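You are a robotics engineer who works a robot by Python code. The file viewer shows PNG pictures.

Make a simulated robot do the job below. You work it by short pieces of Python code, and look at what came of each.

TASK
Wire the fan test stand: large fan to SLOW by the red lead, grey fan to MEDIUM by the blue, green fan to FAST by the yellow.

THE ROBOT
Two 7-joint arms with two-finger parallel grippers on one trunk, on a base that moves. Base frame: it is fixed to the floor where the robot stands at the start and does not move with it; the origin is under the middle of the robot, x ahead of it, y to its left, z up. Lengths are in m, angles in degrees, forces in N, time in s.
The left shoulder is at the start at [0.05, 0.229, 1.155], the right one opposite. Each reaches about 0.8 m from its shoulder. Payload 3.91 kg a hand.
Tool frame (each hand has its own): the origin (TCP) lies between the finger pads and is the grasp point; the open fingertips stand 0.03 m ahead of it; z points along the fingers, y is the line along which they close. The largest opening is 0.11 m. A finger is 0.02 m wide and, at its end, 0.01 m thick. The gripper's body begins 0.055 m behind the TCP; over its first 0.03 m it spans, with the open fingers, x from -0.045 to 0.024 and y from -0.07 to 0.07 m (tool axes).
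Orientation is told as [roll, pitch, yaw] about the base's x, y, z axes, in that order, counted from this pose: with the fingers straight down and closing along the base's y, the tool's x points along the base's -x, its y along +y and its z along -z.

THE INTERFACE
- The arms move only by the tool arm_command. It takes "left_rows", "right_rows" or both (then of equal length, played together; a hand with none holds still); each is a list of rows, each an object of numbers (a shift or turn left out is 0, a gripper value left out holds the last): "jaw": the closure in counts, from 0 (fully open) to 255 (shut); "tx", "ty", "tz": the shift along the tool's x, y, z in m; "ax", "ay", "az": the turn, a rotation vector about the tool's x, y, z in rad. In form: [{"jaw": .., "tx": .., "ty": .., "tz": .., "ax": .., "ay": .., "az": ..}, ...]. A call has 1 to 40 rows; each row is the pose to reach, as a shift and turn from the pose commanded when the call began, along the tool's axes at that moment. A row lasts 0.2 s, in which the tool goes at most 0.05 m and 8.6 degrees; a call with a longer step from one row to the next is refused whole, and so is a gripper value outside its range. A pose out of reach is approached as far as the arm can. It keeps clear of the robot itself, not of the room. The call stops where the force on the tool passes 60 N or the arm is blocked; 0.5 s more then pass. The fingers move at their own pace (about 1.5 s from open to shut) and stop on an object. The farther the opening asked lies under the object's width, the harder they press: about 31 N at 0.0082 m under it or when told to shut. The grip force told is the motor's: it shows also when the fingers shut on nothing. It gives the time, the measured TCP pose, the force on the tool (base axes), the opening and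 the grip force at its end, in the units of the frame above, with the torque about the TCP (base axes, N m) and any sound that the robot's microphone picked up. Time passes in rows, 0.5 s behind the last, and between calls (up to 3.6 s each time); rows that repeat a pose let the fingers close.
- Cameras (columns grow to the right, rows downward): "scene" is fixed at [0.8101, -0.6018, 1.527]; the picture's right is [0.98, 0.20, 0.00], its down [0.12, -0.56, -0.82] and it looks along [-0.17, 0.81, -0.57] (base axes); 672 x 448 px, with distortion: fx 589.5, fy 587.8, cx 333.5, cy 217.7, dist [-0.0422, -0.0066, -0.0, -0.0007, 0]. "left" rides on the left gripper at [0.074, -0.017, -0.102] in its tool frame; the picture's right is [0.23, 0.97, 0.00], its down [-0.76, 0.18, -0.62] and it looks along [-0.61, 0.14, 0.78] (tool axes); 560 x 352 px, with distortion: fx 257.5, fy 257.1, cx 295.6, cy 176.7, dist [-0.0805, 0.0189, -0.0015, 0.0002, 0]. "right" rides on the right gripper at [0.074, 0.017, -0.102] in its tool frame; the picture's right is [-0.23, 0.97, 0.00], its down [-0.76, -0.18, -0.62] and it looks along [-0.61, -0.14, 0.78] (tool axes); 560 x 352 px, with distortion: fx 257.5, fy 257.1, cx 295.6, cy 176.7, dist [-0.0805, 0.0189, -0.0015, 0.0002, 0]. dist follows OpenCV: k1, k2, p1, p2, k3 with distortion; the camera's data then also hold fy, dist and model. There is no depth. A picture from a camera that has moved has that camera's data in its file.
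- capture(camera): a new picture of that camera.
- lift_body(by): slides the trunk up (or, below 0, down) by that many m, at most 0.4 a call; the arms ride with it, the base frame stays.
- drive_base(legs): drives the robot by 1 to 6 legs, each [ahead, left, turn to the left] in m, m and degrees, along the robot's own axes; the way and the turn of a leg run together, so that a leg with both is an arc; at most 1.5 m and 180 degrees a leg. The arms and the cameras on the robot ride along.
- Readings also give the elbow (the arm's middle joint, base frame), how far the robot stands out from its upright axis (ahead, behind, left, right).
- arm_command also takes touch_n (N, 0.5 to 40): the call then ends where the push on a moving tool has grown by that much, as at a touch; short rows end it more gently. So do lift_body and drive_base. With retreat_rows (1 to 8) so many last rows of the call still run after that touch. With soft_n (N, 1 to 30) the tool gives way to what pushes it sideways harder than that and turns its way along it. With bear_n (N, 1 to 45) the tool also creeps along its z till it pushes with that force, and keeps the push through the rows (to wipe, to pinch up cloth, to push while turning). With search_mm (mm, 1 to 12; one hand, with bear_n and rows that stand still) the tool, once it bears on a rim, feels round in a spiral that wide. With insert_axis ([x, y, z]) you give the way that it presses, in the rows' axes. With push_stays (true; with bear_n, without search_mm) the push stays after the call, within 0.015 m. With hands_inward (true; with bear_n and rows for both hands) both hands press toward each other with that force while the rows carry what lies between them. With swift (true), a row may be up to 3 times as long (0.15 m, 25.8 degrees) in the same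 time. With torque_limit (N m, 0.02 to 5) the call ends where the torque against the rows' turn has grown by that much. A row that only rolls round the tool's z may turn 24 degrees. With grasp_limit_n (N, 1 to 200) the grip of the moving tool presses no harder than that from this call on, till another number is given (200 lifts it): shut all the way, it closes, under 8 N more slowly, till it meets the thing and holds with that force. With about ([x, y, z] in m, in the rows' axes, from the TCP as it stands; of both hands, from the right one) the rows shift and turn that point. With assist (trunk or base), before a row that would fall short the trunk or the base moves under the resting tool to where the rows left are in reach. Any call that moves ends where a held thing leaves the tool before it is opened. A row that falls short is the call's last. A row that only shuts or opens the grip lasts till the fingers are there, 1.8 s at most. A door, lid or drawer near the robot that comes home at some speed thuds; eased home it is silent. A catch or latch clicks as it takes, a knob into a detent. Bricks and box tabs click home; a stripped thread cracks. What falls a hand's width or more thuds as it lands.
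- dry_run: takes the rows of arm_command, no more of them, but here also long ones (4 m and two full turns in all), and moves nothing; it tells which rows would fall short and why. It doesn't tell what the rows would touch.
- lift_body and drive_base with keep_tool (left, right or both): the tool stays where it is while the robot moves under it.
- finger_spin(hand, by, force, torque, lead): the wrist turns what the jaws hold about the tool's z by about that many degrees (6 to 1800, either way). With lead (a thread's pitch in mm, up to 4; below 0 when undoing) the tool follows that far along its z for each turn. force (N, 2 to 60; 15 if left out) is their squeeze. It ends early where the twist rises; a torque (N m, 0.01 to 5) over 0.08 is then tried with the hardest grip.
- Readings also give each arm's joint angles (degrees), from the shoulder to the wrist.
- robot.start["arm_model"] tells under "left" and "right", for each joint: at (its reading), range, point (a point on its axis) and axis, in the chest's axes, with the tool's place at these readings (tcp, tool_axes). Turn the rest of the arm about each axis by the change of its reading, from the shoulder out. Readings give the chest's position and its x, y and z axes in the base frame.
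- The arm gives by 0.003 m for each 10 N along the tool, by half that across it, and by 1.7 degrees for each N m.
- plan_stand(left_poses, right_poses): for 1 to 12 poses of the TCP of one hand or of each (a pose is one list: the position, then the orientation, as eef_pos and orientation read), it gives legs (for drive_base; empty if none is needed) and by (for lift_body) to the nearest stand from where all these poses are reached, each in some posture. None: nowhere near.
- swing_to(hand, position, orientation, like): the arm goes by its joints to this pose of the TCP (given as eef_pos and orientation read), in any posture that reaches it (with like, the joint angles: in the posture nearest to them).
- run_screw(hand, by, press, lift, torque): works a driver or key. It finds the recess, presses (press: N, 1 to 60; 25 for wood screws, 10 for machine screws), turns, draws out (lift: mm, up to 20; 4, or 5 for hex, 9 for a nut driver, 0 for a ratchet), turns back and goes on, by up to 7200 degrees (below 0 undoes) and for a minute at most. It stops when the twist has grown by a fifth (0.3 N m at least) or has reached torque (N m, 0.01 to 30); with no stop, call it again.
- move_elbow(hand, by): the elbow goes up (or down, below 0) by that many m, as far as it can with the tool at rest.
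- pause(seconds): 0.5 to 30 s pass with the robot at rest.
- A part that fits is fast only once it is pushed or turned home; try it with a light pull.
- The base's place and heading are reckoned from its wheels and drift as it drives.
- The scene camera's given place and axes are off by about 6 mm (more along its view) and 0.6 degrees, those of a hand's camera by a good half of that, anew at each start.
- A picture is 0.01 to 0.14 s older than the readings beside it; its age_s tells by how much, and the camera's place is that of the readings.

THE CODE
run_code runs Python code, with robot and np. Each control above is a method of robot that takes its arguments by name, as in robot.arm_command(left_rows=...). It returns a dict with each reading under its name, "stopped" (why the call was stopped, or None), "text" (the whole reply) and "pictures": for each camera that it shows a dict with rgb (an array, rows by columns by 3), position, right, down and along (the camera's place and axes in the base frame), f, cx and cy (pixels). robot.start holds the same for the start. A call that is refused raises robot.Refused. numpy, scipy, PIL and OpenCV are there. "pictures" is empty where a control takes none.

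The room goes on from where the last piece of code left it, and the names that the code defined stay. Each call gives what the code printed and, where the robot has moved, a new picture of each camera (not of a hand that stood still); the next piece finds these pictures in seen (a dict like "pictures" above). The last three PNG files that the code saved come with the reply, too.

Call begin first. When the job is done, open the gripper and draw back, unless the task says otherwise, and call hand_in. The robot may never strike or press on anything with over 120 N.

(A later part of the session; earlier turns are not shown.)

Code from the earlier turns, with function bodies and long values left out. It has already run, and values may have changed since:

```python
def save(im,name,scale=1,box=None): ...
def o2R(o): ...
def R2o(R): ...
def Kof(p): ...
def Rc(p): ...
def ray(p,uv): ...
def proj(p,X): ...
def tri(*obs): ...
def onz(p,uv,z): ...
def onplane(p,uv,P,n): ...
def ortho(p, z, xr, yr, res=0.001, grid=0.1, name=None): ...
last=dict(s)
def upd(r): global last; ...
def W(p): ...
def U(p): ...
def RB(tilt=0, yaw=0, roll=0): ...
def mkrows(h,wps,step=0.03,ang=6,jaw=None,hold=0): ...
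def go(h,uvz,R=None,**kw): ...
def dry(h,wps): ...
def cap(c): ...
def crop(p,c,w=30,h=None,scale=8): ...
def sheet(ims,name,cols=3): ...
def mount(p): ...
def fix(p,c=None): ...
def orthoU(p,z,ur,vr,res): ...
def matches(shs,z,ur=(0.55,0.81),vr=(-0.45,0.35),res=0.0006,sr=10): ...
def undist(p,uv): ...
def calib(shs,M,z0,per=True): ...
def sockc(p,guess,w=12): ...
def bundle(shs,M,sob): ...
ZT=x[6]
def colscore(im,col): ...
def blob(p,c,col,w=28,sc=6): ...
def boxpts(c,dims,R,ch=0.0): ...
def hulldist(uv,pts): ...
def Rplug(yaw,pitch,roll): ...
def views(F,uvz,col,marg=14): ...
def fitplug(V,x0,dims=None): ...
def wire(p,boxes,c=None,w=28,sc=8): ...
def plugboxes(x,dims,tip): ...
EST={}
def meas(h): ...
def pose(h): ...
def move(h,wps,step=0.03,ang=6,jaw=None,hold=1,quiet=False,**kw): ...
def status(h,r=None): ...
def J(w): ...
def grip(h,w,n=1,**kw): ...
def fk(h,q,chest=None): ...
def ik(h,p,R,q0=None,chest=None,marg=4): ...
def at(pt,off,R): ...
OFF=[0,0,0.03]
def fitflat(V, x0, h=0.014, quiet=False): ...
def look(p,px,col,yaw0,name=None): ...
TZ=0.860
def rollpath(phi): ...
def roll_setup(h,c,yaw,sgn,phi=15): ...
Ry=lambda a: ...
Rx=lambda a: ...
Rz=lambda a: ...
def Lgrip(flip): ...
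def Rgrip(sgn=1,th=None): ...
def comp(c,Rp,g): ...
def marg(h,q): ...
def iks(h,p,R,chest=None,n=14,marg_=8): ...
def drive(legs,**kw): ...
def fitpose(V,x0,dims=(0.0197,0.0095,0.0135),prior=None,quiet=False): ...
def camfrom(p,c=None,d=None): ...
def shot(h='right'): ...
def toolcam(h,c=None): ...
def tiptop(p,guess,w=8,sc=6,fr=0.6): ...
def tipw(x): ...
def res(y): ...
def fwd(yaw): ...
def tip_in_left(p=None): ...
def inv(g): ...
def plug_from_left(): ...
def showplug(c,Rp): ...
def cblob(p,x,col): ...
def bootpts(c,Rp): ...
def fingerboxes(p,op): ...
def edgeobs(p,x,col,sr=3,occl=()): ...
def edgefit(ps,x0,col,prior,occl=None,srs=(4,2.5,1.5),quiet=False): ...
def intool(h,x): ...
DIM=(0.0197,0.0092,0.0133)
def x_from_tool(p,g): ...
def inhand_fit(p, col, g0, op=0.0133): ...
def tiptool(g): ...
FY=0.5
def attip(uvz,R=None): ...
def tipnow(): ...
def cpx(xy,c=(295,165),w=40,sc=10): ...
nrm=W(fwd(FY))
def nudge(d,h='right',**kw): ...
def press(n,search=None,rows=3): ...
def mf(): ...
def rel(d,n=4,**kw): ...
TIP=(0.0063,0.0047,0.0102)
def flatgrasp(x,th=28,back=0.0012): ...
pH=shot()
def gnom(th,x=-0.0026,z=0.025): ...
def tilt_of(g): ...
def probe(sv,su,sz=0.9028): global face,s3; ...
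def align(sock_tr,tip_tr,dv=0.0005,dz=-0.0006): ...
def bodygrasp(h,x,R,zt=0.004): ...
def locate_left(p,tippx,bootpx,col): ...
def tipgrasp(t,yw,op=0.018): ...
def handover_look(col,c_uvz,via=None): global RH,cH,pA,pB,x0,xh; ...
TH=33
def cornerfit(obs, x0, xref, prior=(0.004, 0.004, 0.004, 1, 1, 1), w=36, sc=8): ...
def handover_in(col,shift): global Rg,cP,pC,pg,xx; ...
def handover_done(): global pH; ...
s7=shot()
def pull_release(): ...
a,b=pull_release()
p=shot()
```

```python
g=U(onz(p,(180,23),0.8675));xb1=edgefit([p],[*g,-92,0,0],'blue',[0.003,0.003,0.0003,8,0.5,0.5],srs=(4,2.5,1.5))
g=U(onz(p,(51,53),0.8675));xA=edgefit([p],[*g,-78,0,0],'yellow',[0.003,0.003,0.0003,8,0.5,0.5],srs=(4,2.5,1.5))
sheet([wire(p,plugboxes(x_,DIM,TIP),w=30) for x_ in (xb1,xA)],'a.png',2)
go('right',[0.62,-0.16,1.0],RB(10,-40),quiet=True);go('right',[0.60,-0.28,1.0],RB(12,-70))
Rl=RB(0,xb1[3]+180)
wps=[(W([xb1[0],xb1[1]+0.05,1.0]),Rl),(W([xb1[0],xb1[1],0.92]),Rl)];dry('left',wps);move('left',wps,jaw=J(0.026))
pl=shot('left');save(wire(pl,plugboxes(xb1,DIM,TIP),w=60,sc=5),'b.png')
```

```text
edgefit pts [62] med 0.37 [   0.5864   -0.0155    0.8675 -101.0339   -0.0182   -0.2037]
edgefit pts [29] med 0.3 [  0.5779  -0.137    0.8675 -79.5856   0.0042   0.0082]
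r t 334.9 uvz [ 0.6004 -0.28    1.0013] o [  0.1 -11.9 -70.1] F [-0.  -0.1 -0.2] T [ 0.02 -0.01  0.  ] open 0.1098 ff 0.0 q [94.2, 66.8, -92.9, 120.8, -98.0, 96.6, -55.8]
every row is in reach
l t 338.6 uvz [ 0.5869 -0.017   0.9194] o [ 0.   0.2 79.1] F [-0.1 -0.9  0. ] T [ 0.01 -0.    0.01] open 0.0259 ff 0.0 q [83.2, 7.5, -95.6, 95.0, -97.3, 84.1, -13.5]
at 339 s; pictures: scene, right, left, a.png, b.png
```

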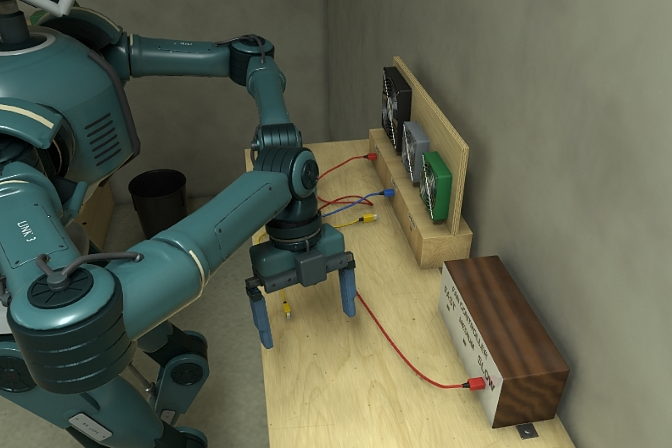

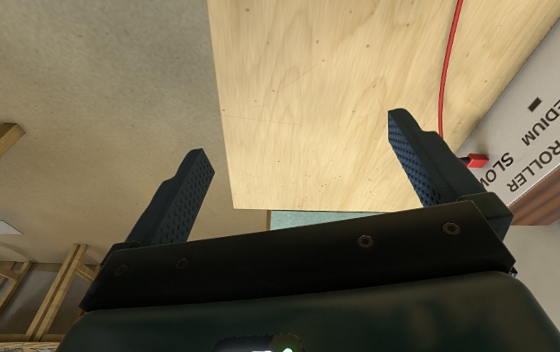

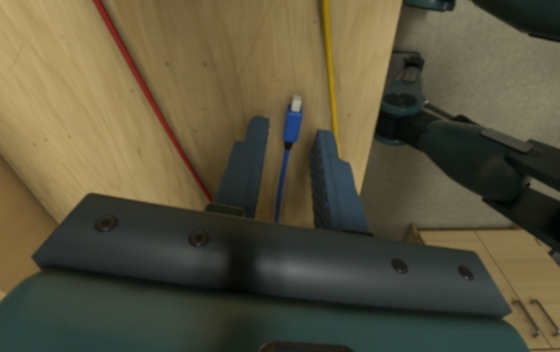

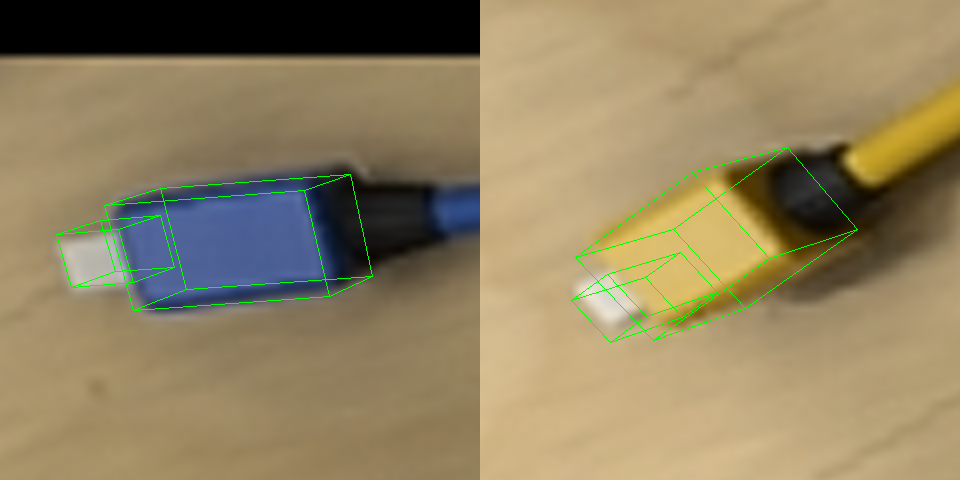

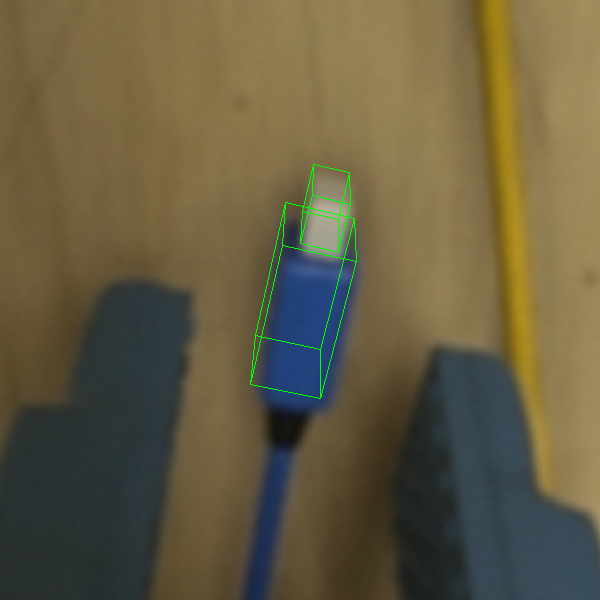

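```python
xb1[0]-=0.001;xb1[1]+=0.001
ok=bodygrasp('left',xb1,Rl,0.0045)
assert ok and 0.008<last['left_opening']<0.011
wps=[(W([0.585,0.0,0.95]),Rl),(W([0.575,0.10,1.05]),RB(0,85))];move('left',wps,step=0.012)
RA=RB(12,xA[3]);tg=at([xA[0],xA[1],TZ+0.005],OFF,RA)
wps=[(tg+[0,0,0.03],RA)];dry('right',wps);move('right',wps,jaw=J(0.026),hold=3)
p=shot();xA2=edgefit([p],xA,'yellow',[0.003,0.003,0.0003,8,0.5,0.5],srs=(4,2.5,1.5));save(wire(p,plugboxes(xA2,DIM,TIP),w=50,sc=6),'a.png')
```

```text
l t 340.7 uvz [ 0.5877 -0.0158  0.8951] o [ 0.   0.2 79.1] F [-0.6  0.6 -0.8] T [ 0.02  0.06 -0.01] open 0.0259 ff 0.1 q [81.0, 7.5, -97.5, 94.2, -99.6, 82.0, -13.7]
l t 342.1 uvz [ 0.5876 -0.0157  0.8951] o [ 0.   0.  79.2] F [-0.2 -0.2 -0.2] T [ 0.01  0.01 -0.01] open 0.009 ff 17.7 q [81.0, 7.5, -97.5, 94.2, -99.6, 82.0, -13.7]
l t 345.9 uvz [0.5744 0.1    1.0494] o [-0.1 -0.1 85. ] F [ 0.6 -0.   0.1] T [0.   0.   0.02] open 0.009 ff 18.1 q [96.7, 29.5, -85.8, 113.6, -81.8, 94.6, -11.1]
every row is in reach
r t 347.8 uvz [ 0.5759 -0.1311  0.9236] o [  0.  -12.2 -79.3] F [-0.6  0.1  0.2] T [0.04 0.01 0.  ] open 0.0261 ff 0.2 q [87.3, 39.7, -100.2, 119.8, -101.8, 92.2, -18.8]
edgefit pts [47] med 0.4 [  0.5788  -0.1372   0.8675 -80.5551  -0.0017   0.2623]
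at 348 s; pictures: scene, right, left, a.png
```

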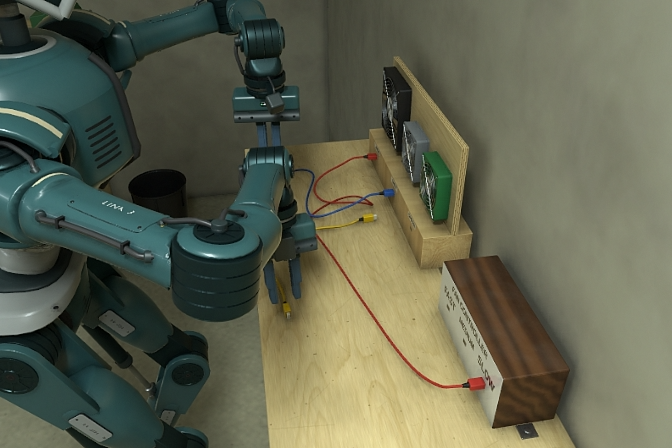

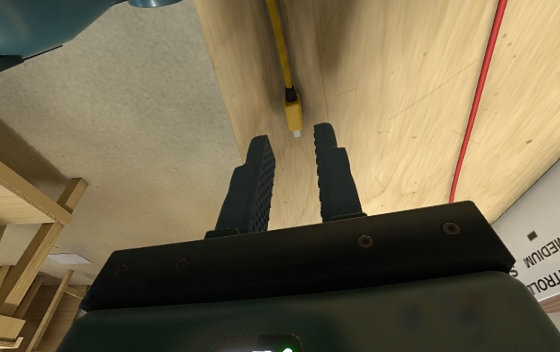

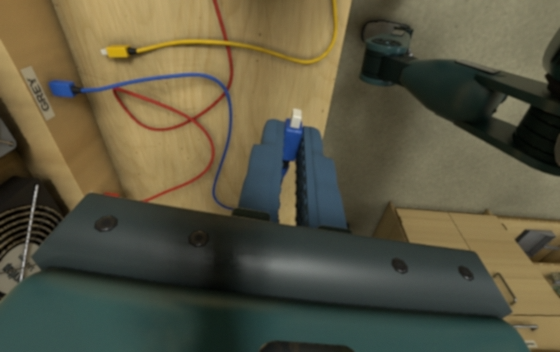

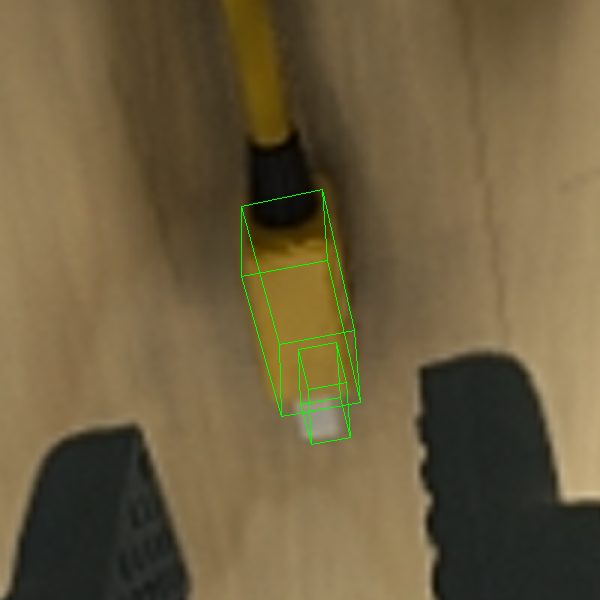

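```python
ok=bodygrasp('right',xA2,RA,0.005);assert ok and 0.008<last['right_opening']<0.011
R=RB(12,-75);tg=at([0.675,-0.265,TZ+0.005],OFF,R)
wps=[(pose('right')[0]+[0,0,0.03],RA),(at([0.66,-0.24,TZ+0.035],OFF,R),R),(tg+[0,0,0.006],R)];dry('right',wps);move('right',wps,step=0.01,ang=4)
move('right',[(tg-[0,0,0.003],R)],step=0.001,touch_n=2.5,hold=0)
grip('right',0.03);nudge([0,0,0.04],step=0.012)
go('right',[0.64,-0.38,1.06],RB(20,-20))
pl=shot('left');save(pl,'a.png',2)
```

```text
r t 349.9 uvz [ 0.5771 -0.1319  0.8939] o [ -0.1 -12.1 -79.7] F [-0.6 -0.5 -0.3] T [-0.03 -0.01  0.03] open 0.0261 ff 0.2 q [84.0, 38.9, -102.2, 117.8, -105.7, 89.6, -18.5]
r t 351.3 uvz [ 0.577  -0.1318  0.8939] o [ -0.1 -12.1 -79.7] F [0.9 0.3 0.4] T [ 0.    0.03 -0.02] open 0.0088 ff 18.9 q [84.0, 38.9, -102.2, 117.8, -105.7, 89.6, -18.5]
every row is in reach
r t 356.1 uvz [ 0.6725 -0.26    0.8993] o [  0.1 -12.  -75.2] F [-0.1 -1.2 -0.3] T [ 0.04  0.02 -0.02] open 0.0088 ff 19.1 q [85.5, 52.2, -100.6, 100.6, -105.3, 83.7, -53.0]
r t 358.3 uvz [ 0.6744 -0.2592  0.8944] o [  0.1 -12.1 -75.3] F [-0.1  0.1  0.1] T [ 0.02 -0.05  0.03] open 0.0088 ff 18.9 q [84.9, 52.0, -100.8, 100.3, -105.8, 83.0, -52.9]
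STOPPED stopped in row 8 (right hand): the force on the tool changed by as much as was asked; the commanded pose now lies on the row's line, as far along as the tool got
  >> stopped in row 8 (right hand): the force on the tool changed by as much as was asked; the commanded pose now lies on the row's line, as far along as the tool got
r t 358.8 uvz [ 0.6743 -0.2591  0.8943] o [  0.1 -11.9 -74.8] F [-0.1 -0.1 -0.4] T [0.01 0.03 0.01] open 0.0301 ff 0.1 q [84.9, 52.0, -100.8, 100.4, -105.8, 83.0, -53.3]
r t 360.0 uvz [ 0.674  -0.2585  0.9348] o [  0.2 -11.9 -74.7] F [-0.4 -0.2  0. ] T [ 0.01 -0.   -0.03] open 0.0301 ff 0.0 q [88.7, 53.2, -98.4, 102.4, -102.7, 87.7, -54.1]
r t 362.4 uvz [ 0.64   -0.3819  1.0601] o [ -0.1 -20.  -19.7] F [-0.2  0.1 -0.6] T [0.   0.01 0.01] open 0.0301 ff 0.0 q [101.2, 81.5, -90.3, 113.5, -100.0, 87.0, -127.8]
at 362 s; pictures: scene, right, a.png
```

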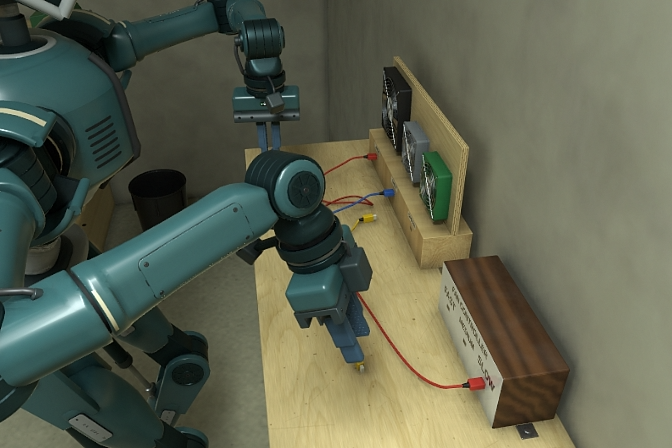

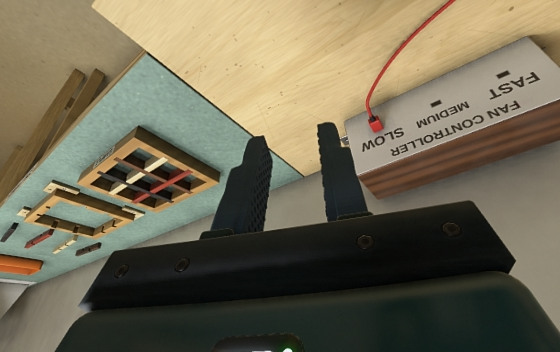

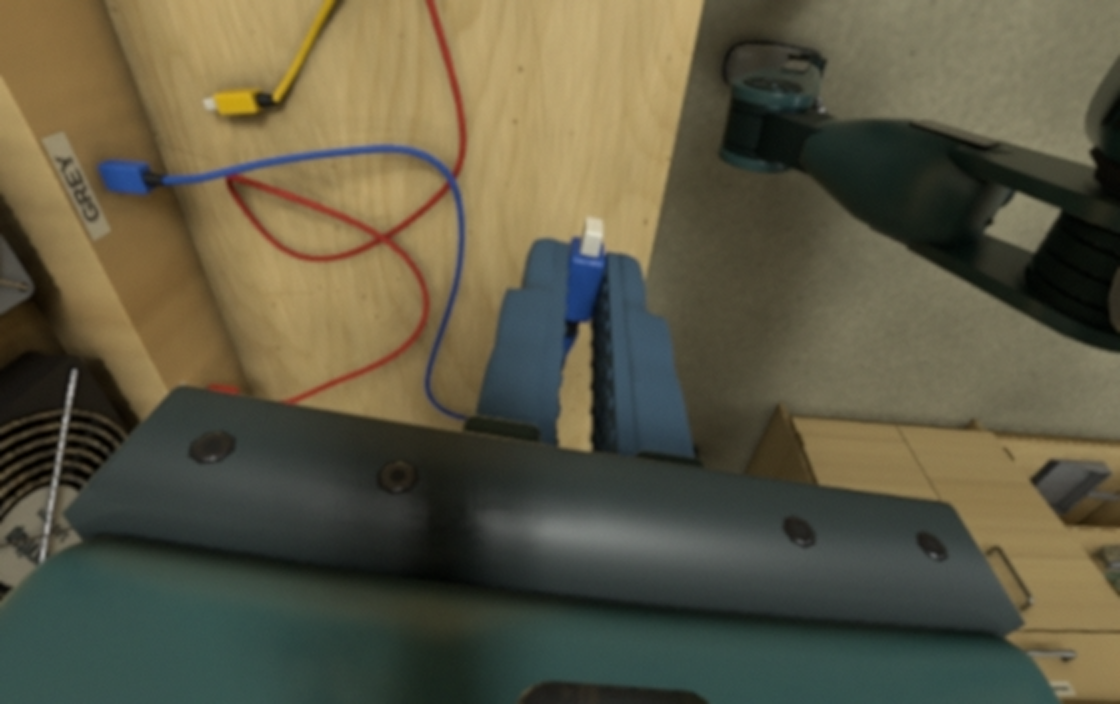

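```python
Rl=RB(0,85)
wps=[(W([0.575,0.0,0.95]),Rl),(W([0.575,-0.005,0.901]),Rl)];move('left',wps,step=0.012,quiet=True)
go('left',[0.575,-0.005,0.891],Rl,step=0.001,touch_n=2.5,hold=0)
grip('left',0.03);nudge([0,0,0.04],'left',step=0.012);pl=shot('left')
go('left',[0.63,0.05,1.02],RB(0,100),quiet=True)
drive([[-0.01,-0.22,0]])
wps=[(W([0.67,-0.25,0.98]),RB(0,105)),(W([0.678,-0.28,0.925]),RB(0,105))];dry('left',wps);move('left',wps,jaw=J(0.05))
p=shot('left');save(p,'a.png',3,(170,20,450,230));save(pl,'b.png',2)
```

```text
l t 368.7 uvz [ 0.5756 -0.0054  0.8946] o [-0.1 -0.2 85. ] F [-0.9  0.5  0.9] T [ 0.    0.   -0.01] open 0.009 ff 17.9 q [82.4, 9.1, -98.6, 98.1, -99.0, 81.6, -5.5]
STOPPED stopped in row 10 (left hand): the force on the tool changed by as much as was asked; the commanded pose now lies on the row's line, as far along as the tool got
  >> stopped in row 10 (left hand): the force on the tool changed by as much as was asked; the commanded pose now lies on the row's line, as far along as the tool got
l t 369.2 uvz [ 0.5756 -0.0054  0.8946] o [-0.1 -0.2 85. ] F [-0.1 -0.1 -1.1] T [-0.02  0.03  0.  ] open 0.0302 ff 0.0 q [82.4, 9.2, -98.6, 98.2, -99.0, 81.6, -5.5]
l t 370.4 uvz [ 0.576  -0.0042  0.9345] o [-0.1 -0.2 85. ] F [-0.6  0.3  0.7] T [ 0.   -0.02  0.  ] open 0.0302 ff 0.1 q [86.0, 9.8, -95.2, 100.1, -95.1, 85.0, -5.1]
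stopped None base [ 0.1949 -0.1933  0.    ] 22.1 chest [ 0.1932 -0.1947  1.1767]
every row is in reach
l t 376.4 uvz [ 0.6771 -0.2797  0.9251] o [  0.    0.  104.6] F [-0.5 -0.1 -0.7] T [-0.01  0.01  0.01] open 0.0501 ff 0.0 q [84.7, -5.8, -94.3, 62.4, -93.0, 84.2, -7.6]
at 376 s; pictures: scene, right, left, a.png, b.png
```

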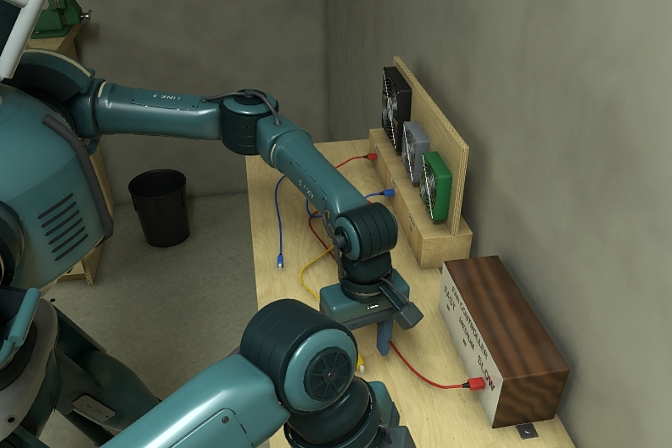

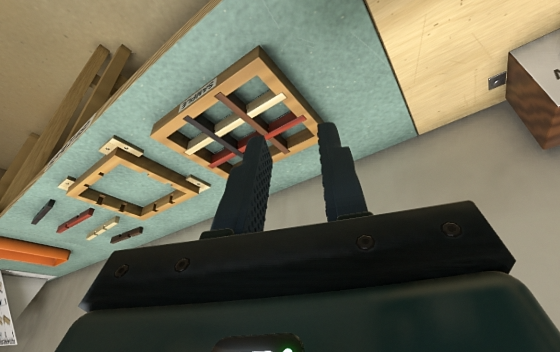

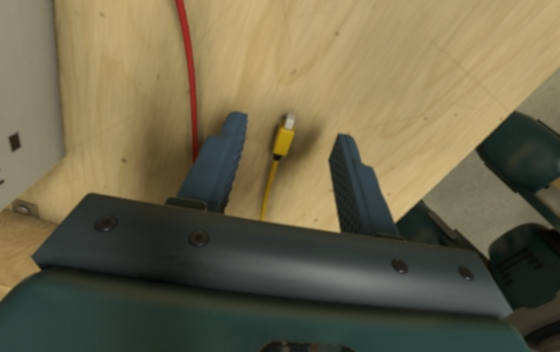

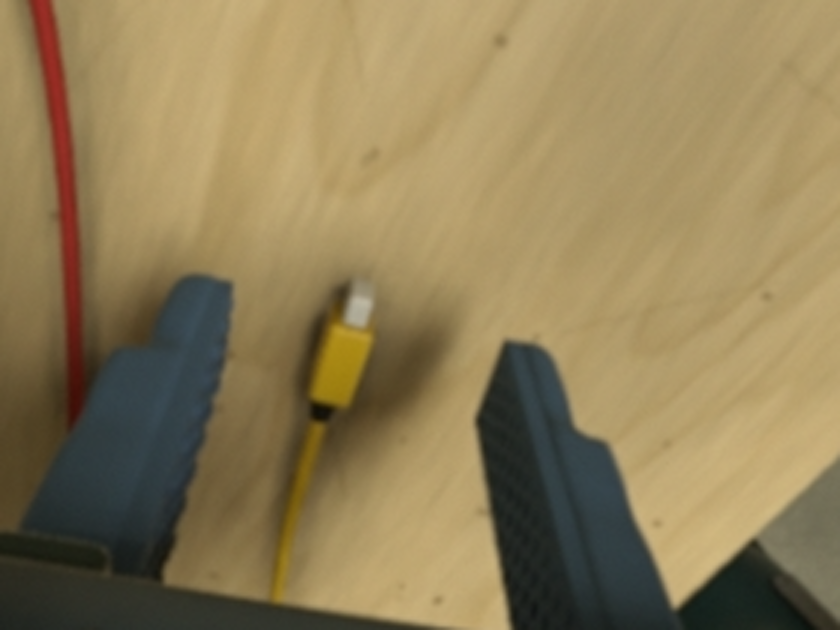

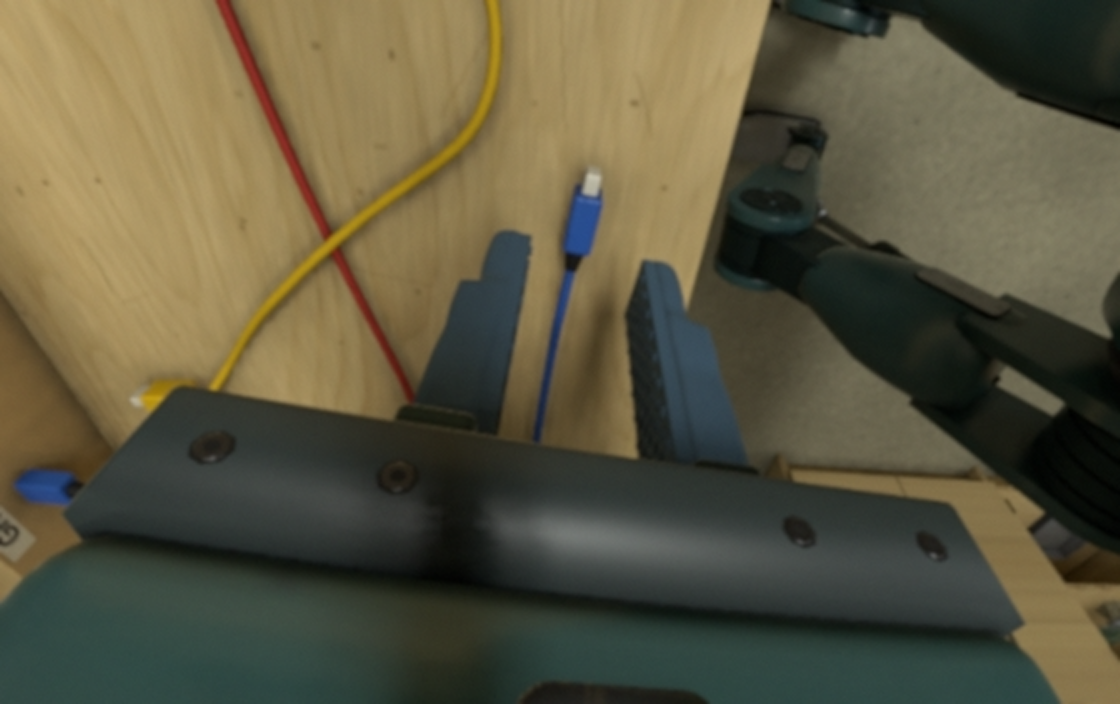

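```python
t,yw,x=locate_left(p,(289,123),(276.5,159),'yellow')
import shutil;shutil.copy('a.png','b.png')
op=tipgrasp(t,(yw+x[3])/2)
if 0.003<op<0.0055: nudge([0,0.005,0.05],'left',step=0.01)
```

```text
tip [ 0.6769 -0.2765  0.8722] yaw -79.77190036013674 c [ 0.6746 -0.2637  0.8722]
edgefit pts [41] med 0.24 [  0.6741  -0.2633   0.8675 -79.9978   0.0023   0.0359]
l t 380.9 uvz [ 0.6797 -0.2852  0.8902] o [  0.   -0.1 100.3] F [0.1 0.2 0. ] T [-0.02 -0.    0.01] open 0.0181 ff 0.4 q [81.3, -7.8, -96.4, 58.5, -94.7, 81.1, -13.4]
STOPPED stopped in row 8 (left hand): the force on the tool changed by as much as was asked; the commanded pose now lies on the row's line, as far along as the tool got
  >> stopped in row 8 (left hand): the force on the tool changed by as much as was asked; the commanded pose now lies on the row's line, as far along as the tool got
l t 382.9 uvz [ 0.6778 -0.2821  0.8912] o [  0.1   0.4 100. ] F [ 0.1 -0.1 -0.4] T [ 0.04 -0.01 -0.03] open 0.0037 ff 31.1 q [81.4, -6.9, -96.2, 59.9, -94.7, 80.9, -13.2]
l t 384.5 uvz [ 0.6772 -0.2765  0.9412] o [  0.1   0.4 100. ] F [-1.   0.4 -0.5] T [ 0.03 -0.    0.04] open 0.0037 ff 30.8 q [86.2, -4.9, -93.3, 63.8, -92.0, 85.3, -12.0]
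at 385 s; pictures: scene, left, b.png, a.png
```

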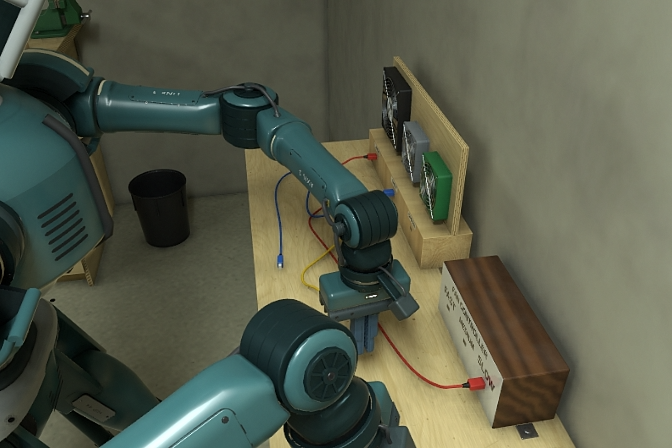

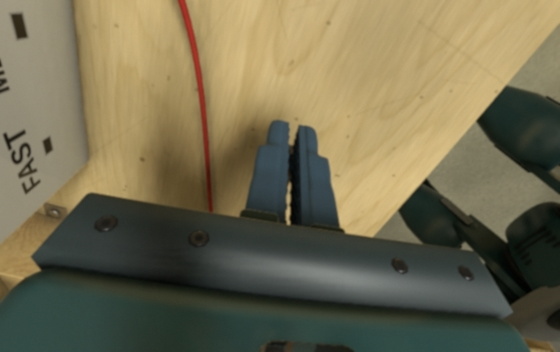

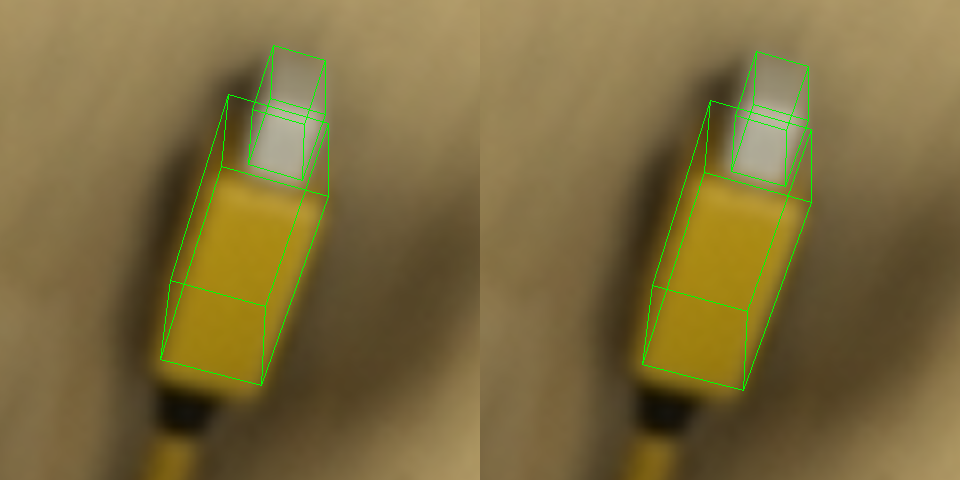

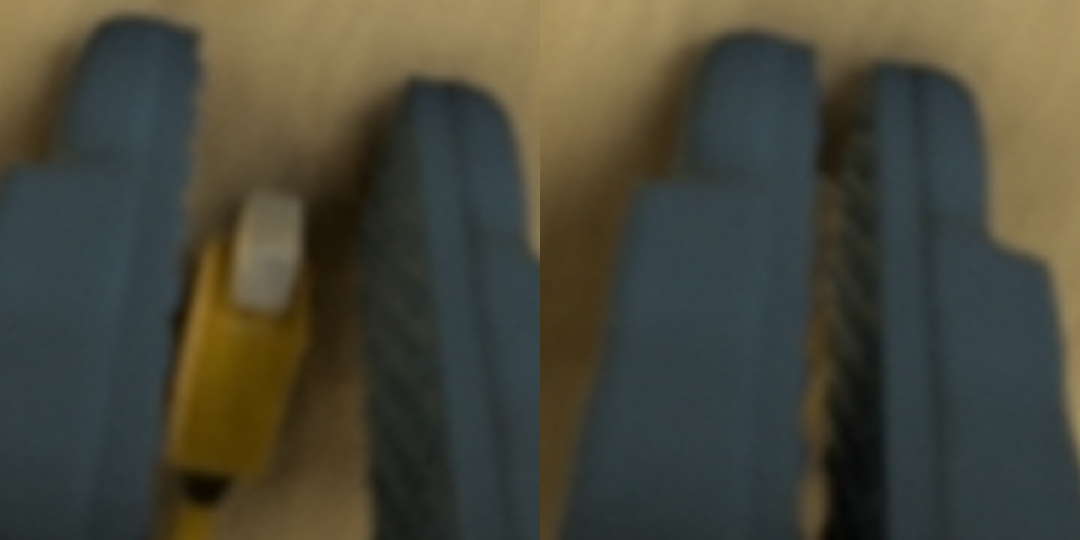

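```python
handover_look('yellow',[0.672,-0.22,0.97],[comp(W([0.675,-0.24,0.95]),Rplug(-45,0,-10),Lgrip(1))])
```

```text
every row is in reach
l t 389.0 uvz [ 0.6926 -0.204   0.9874] o [  44.9    0.1 -180.1] F [ 0.  -0.4 -0.3] T [ 0.01 -0.08 -0.02] open 0.0037 ff 31.2 q [72.4, 27.8, -74.6, 87.5, -78.5, 59.7, 49.6]
every row is in reach
r t 393.2 uvz [ 0.6534 -0.2614  1.0117] o [ 46.1 -10.4 -10.6] F [ 0.3 -0.4 -0.1] T [-0.02 -0.03  0.03] open 0.0397 ff 0.2 q [81.8, 52.0, -86.7, 115.0, -89.6, 42.6, -112.8]
r t 394.4 uvz [ 0.6372 -0.2508  1.0008] o [ 50.  -22.8 -24.8] F [-0.1 -0.2 -0.2] T [0.02 0.   0.02] open 0.0397 ff 0.0 q [79.1, 52.1, -91.5, 128.7, -138.6, 43.2, -70.6]
edgefit pts [71, 71] med 0.44 [  0.6706  -0.2218   0.9709   0.0693  -1.7721 -44.6819]
shift in plug frame mm [-1.1737 -1.6647 -0.5147]
at 394 s; pictures: scene, right, left, a.png
```

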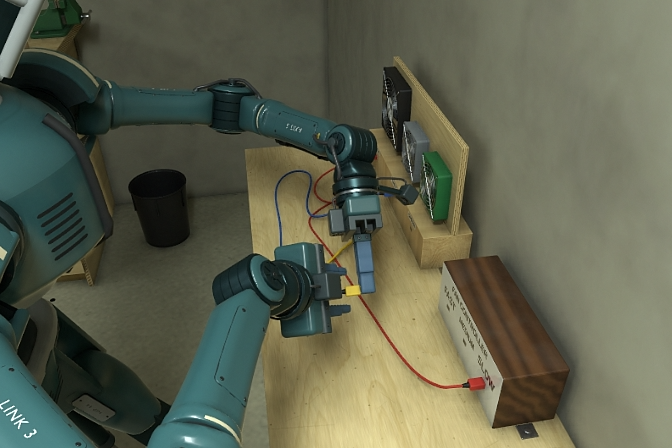

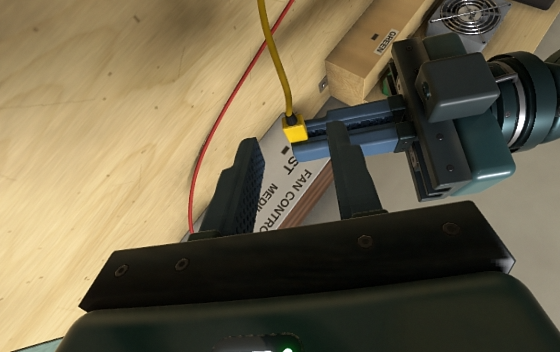

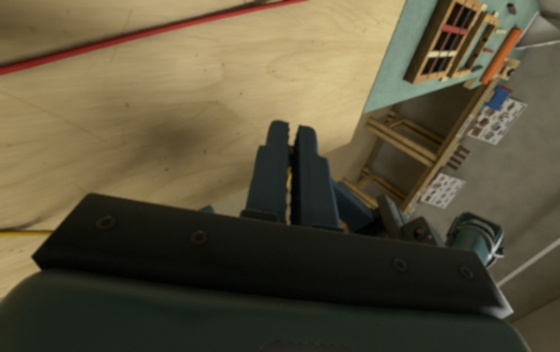

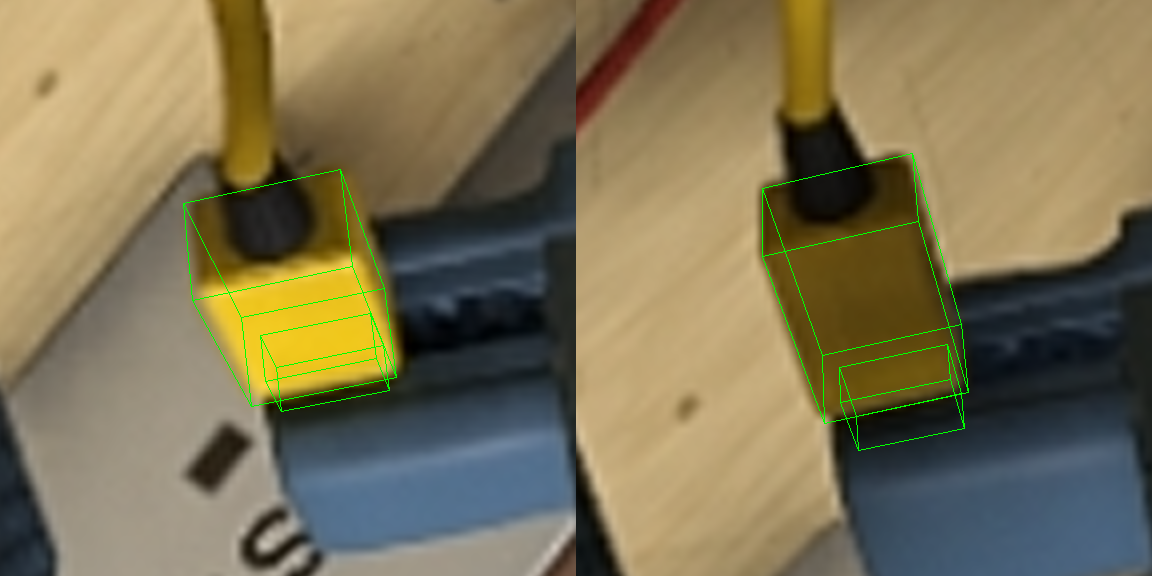

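```python
handover_in('yellow',[-0.0007,-0.0013,-0.0001])
```

```text
r t 396.9 uvz [ 0.6542 -0.2344  0.9837] o [ 49.9 -22.7 -24.6] F [ 0.1  0.4 -0.7] T [0.02 0.   0.  ] open 0.028 ff 0.1 q [77.0, 47.6, -91.8, 123.6, -140.4, 42.1, -70.8]
at 397 s; pictures: scene, right, a.png
```

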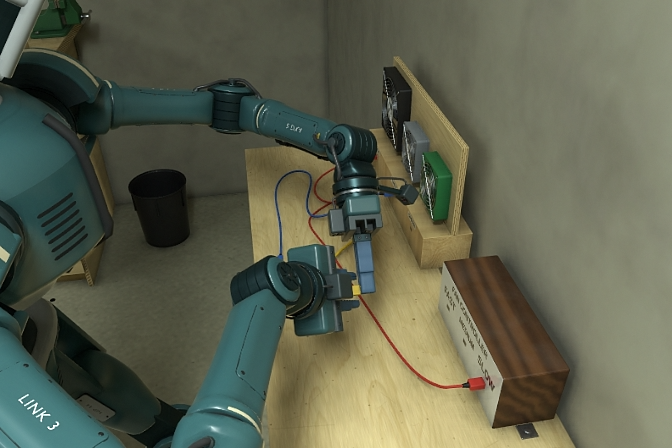

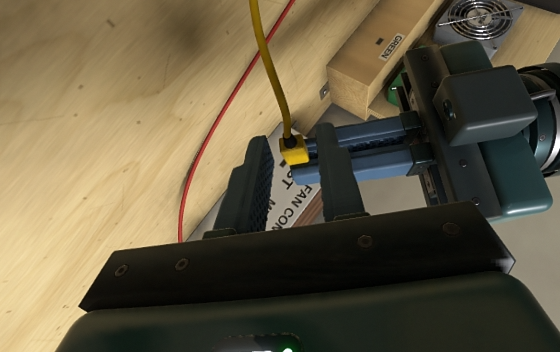

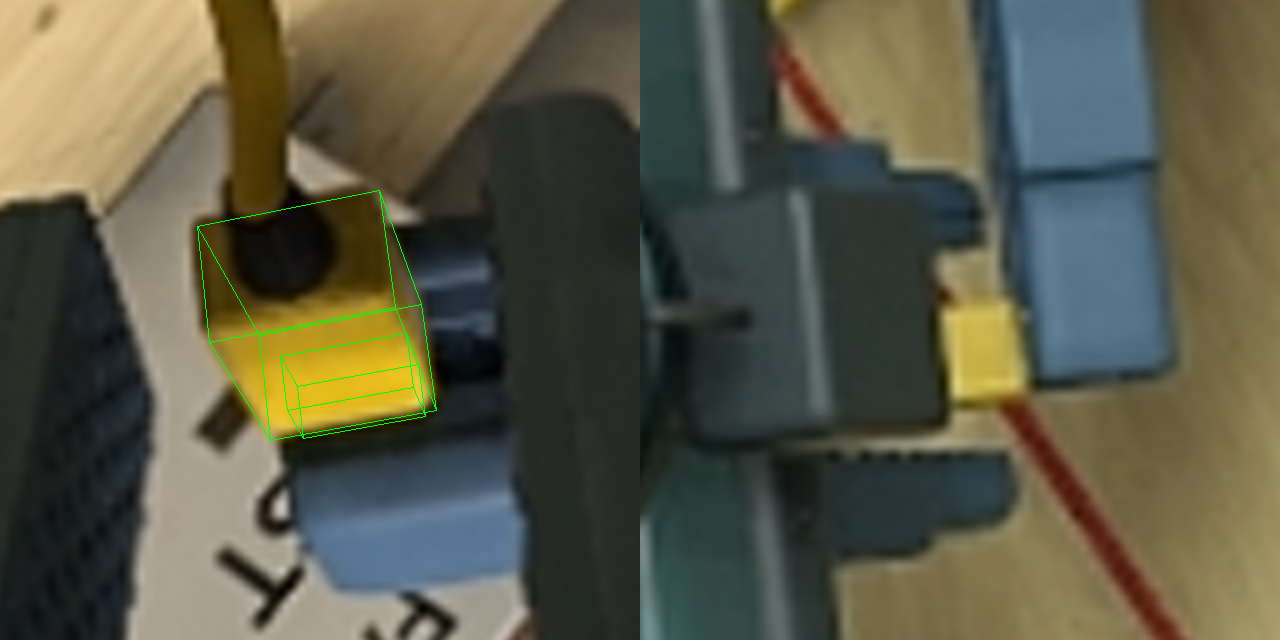

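```python
handover_done()
gP=(inv(Rgrip(th=TH))[0]+[0.0007,-0.0005,0.0003],gnom(32)[1]);Ri=RB(32,FY)
save(wire(pH,plugboxes(x_from_tool(pH,gP),DIM,TIP),c=(295,150),w=30,sc=14),'a.png')
wps=[(W([0.62,0.08,1.10]),RB(0,150))];dry('left',wps);move('left',wps)
wps=[attip([0.73,-0.21,0.96],RB(32,0,15)),attip([0.78,-0.19,0.905])];dry('right',wps);move('right',wps,step=0.012,ang=4);s2=shot()
save(s2,'b.png',2)
```

```text
r t 397.9 uvz [ 0.654  -0.2343  0.9837] o [ 49.8 -22.7 -24.4] F [ 0.1 -0.8  0.5] T [ 0.01  0.02 -0.02] open 0.013 ff 31.3 q [77.0, 47.6, -91.7, 123.6, -140.4, 42.2, -70.7]
l t 397.9 uvz [ 0.6923 -0.2035  0.9872] o [  44.9    0.  -180.2] F [ 0.2 -0.1  0.1] T [ 0.03 -0.   -0.1 ] open 0.0037 ff 31.2 q [72.4, 27.8, -74.6, 87.5, -78.6, 59.7, 49.5]
l t 398.6 uvz [ 0.6923 -0.2035  0.9872] o [  44.9    0.  -180.2] F [0.3 0.8 0.2] T [-0.07  0.03  0.  ] open 0.0197 ff 0.1 q [72.4, 27.8, -74.6, 87.5, -78.6, 59.7, 49.5]
every row is in reach
l t 403.8 uvz [0.6193 0.0794 1.1003] o [ -0.1   0.  150.2] F [ 0.3 -0.2  0.2] T [ 0.02 -0.02 -0.01] open 0.0197 ff 0.1 q [91.6, 55.9, -70.8, 106.1, -83.3, 109.5, 20.8]
every row is in reach
r t 407.3 uvz [ 0.7472 -0.1891  0.9279] o [ -0.1 -31.9   0.5] F [-0.1  0.5  0.2] T [0.   0.   0.01] open 0.013 ff 31.5 q [90.2, 12.2, -105.6, 86.7, -122.1, 68.9, -94.6]
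at 407 s; pictures: scene, right, left, a.png, b.png
```

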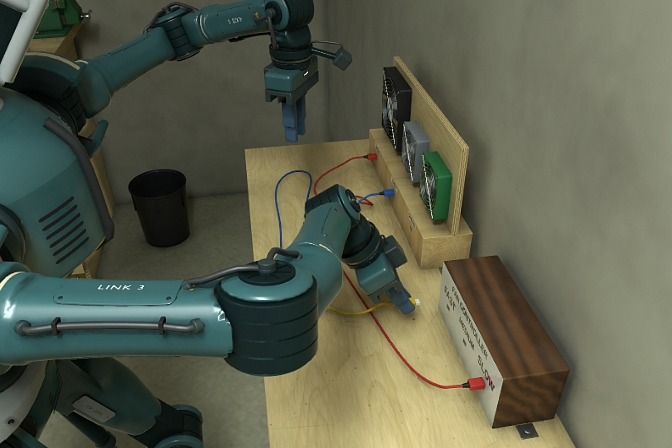

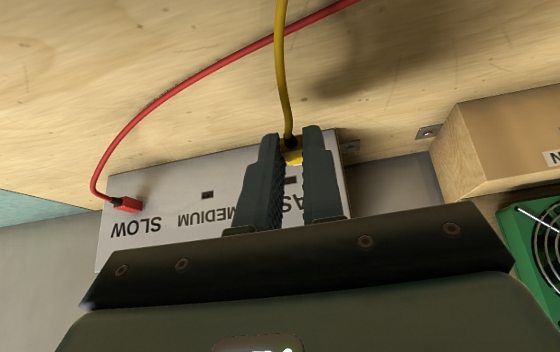

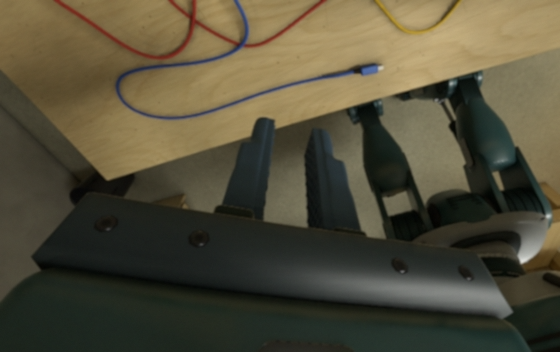

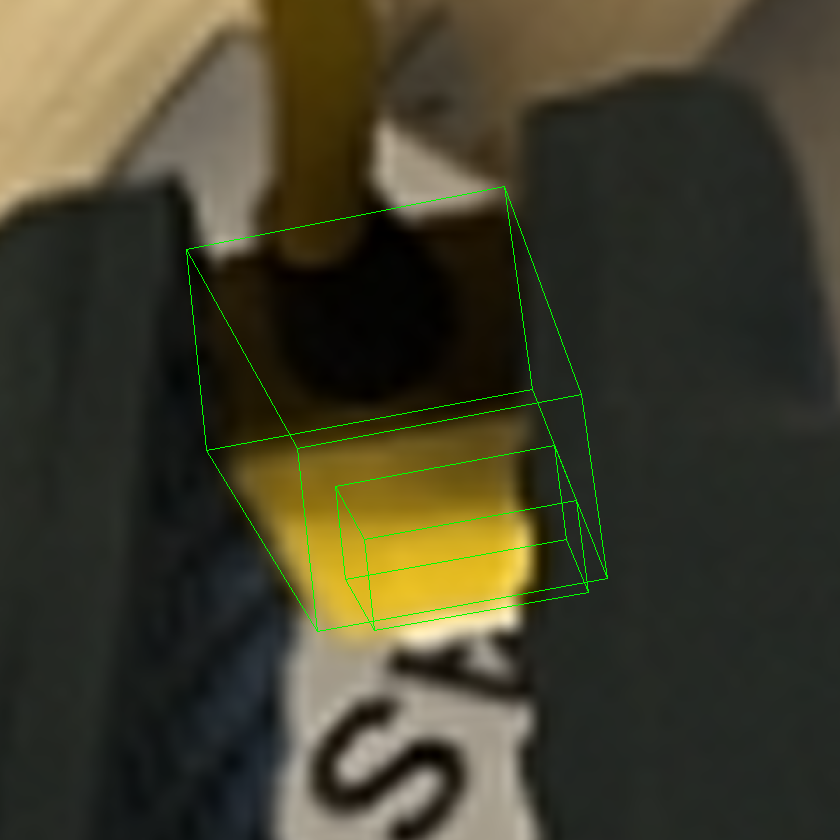

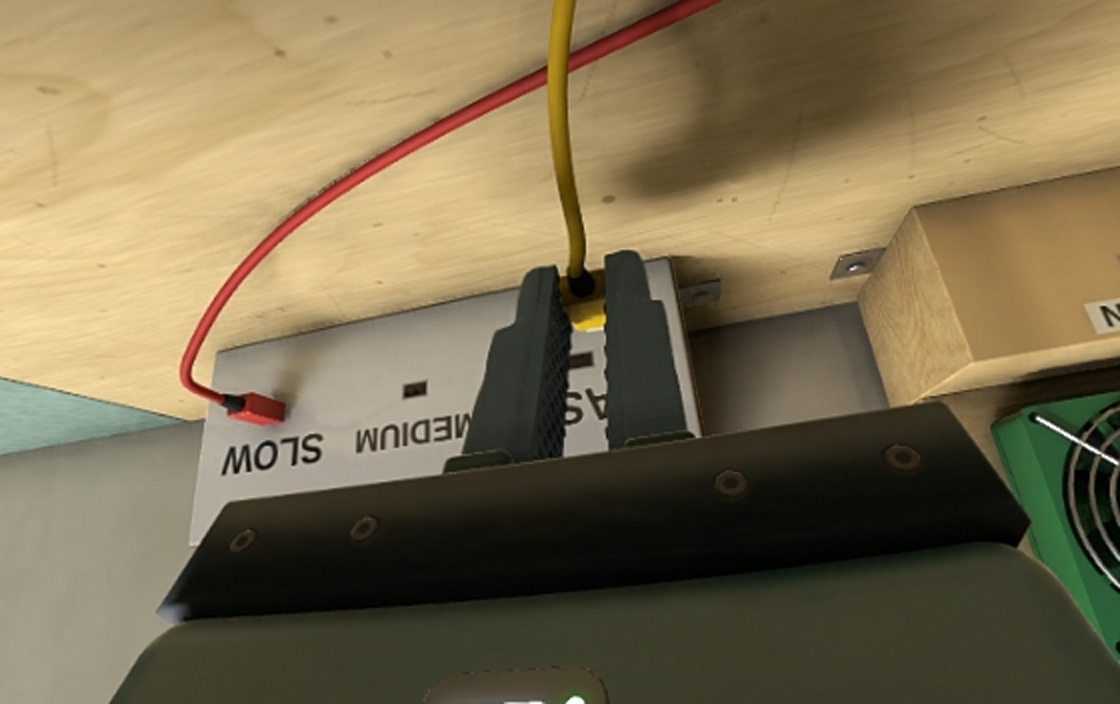

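```python
gP=(gP[0]+[-0.0005,0.0005,-0.0004],gnom(33)[1]);Ri=RB(33,FY)
m=U(onz(s2,sockc(s2,(207,195)).mean(0),0.9028));print('MEDIUM',m,'base edge',[U(onz(s2,q,ZT)) for q in [(109,176),(200,156),(335,128)]])
print('FAST left edge',U(onplane(s2,(296.3,179),W(m),nrm)))
probe(m[1]+0.0747,m[0]-0.001);
```

```text
MEDIUM [ 0.8237 -0.2795  0.9028] base edge [array([ 0.8324, -0.3999,  0.8609]), array([ 0.8292, -0.2904,  0.8609]), array([ 0.826 , -0.161 ,  0.8609])]
FAST left edge [ 0.823  -0.1996  0.9026]
r t 408.8 uvz [ 0.7826 -0.2028  0.9135] o [ -0.2 -33.    0.5] F [-0.5 -0.1 -0.1] T [ 0.    0.   -0.01] open 0.013 ff 31.4 q [88.4, 11.9, -106.2, 79.3, -122.4, 64.2, -99.7]
r t 411.5 uvz [ 0.79   -0.2032  0.9128] o [ -0.2 -33.    0.5] F [-0.6 -0.3  0.8] T [ 0.01  0.04 -0.02] open 0.013 ff 30.8 q [88.3, 11.3, -106.0, 77.2, -121.7, 63.6, -101.2]
STOPPED stopped in row 11 (right hand): the force on the tool changed by as much as was asked; the commanded pose now lies on the row's line, as far along as the tool got
  >> stopped in row 11 (right hand): the force on the tool changed by as much as was asked; the commanded pose now lies on the row's line, as far along as the tool got
tip [ 0.8226 -0.203   0.8936]
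at 411 s; pictures: scene, right, a.png
```

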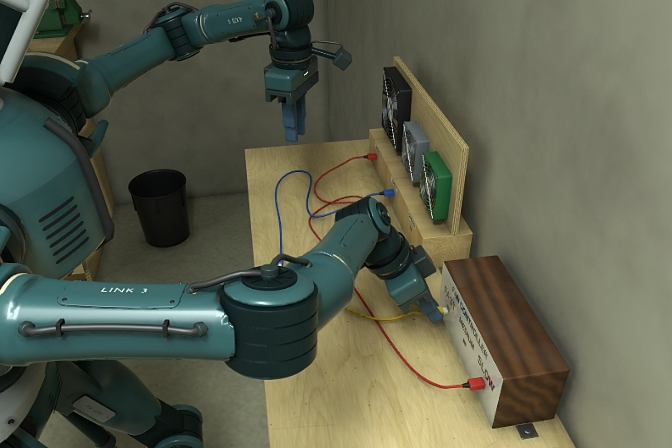

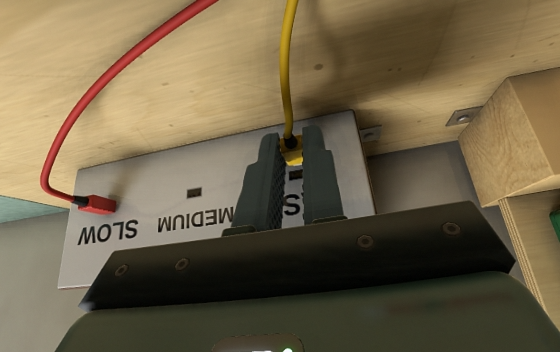

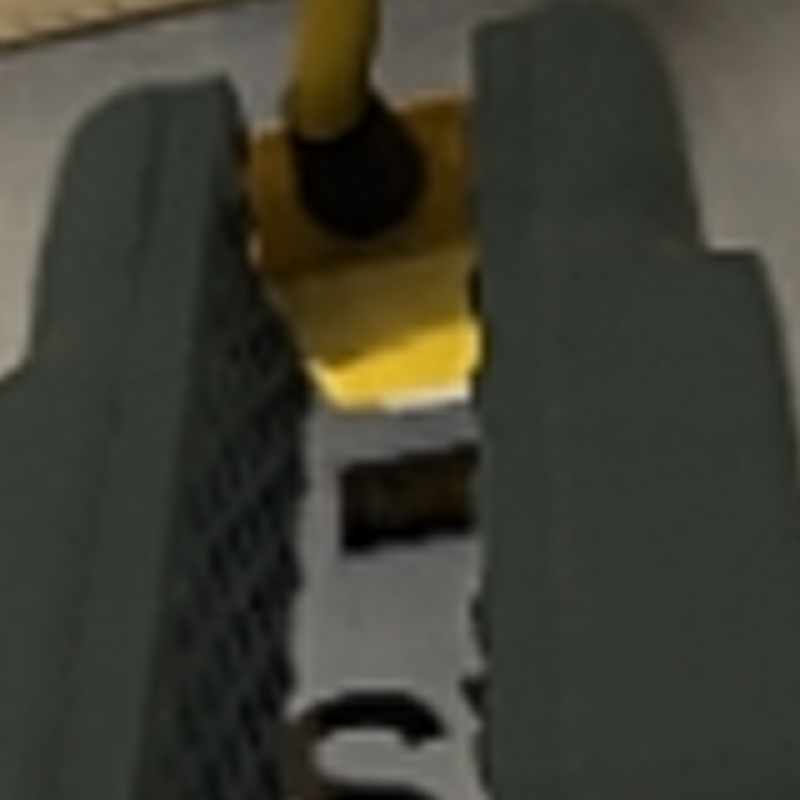

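```python
FY=1.1;Ri=RB(33,FY);nrm=W(fwd(FY))
align((344,555),(385,414),dv=0.0006,dz=-0.0005)
```

```text
offset mm [ 0.0718 -3.1416  8.6546]
r t 412.7 uvz [ 0.7865 -0.2054  0.9227] o [  0.4 -32.9   0.8] F [-0.2 -0.2 -0.1] T [-0.01  0.    0.01] open 0.013 ff 30.6 q [89.1, 12.7, -105.6, 79.4, -121.4, 63.8, -101.2]
r t 414.6 uvz [ 0.7909 -0.2045  0.923 ] o [  0.4 -33.    0.8] F [-0.8  1.3  0.7] T [ 0.02 -0.03  0.01] open 0.013 ff 31.0 q [89.1, 12.5, -105.5, 78.3, -121.1, 63.4, -102.1]
STOPPED stopped in row 7 (right hand): the force on the tool changed by as much as was asked; the commanded pose now lies on the row's line, as far along as the tool got
  >> stopped in row 7 (right hand): the force on the tool changed by as much as was asked; the commanded pose now lies on the row's line, as far along as the tool got
tip [ 0.8236 -0.2038  0.9038] depth mm 0.9778647537613816
at 415 s; pictures: scene, right, a.png
```

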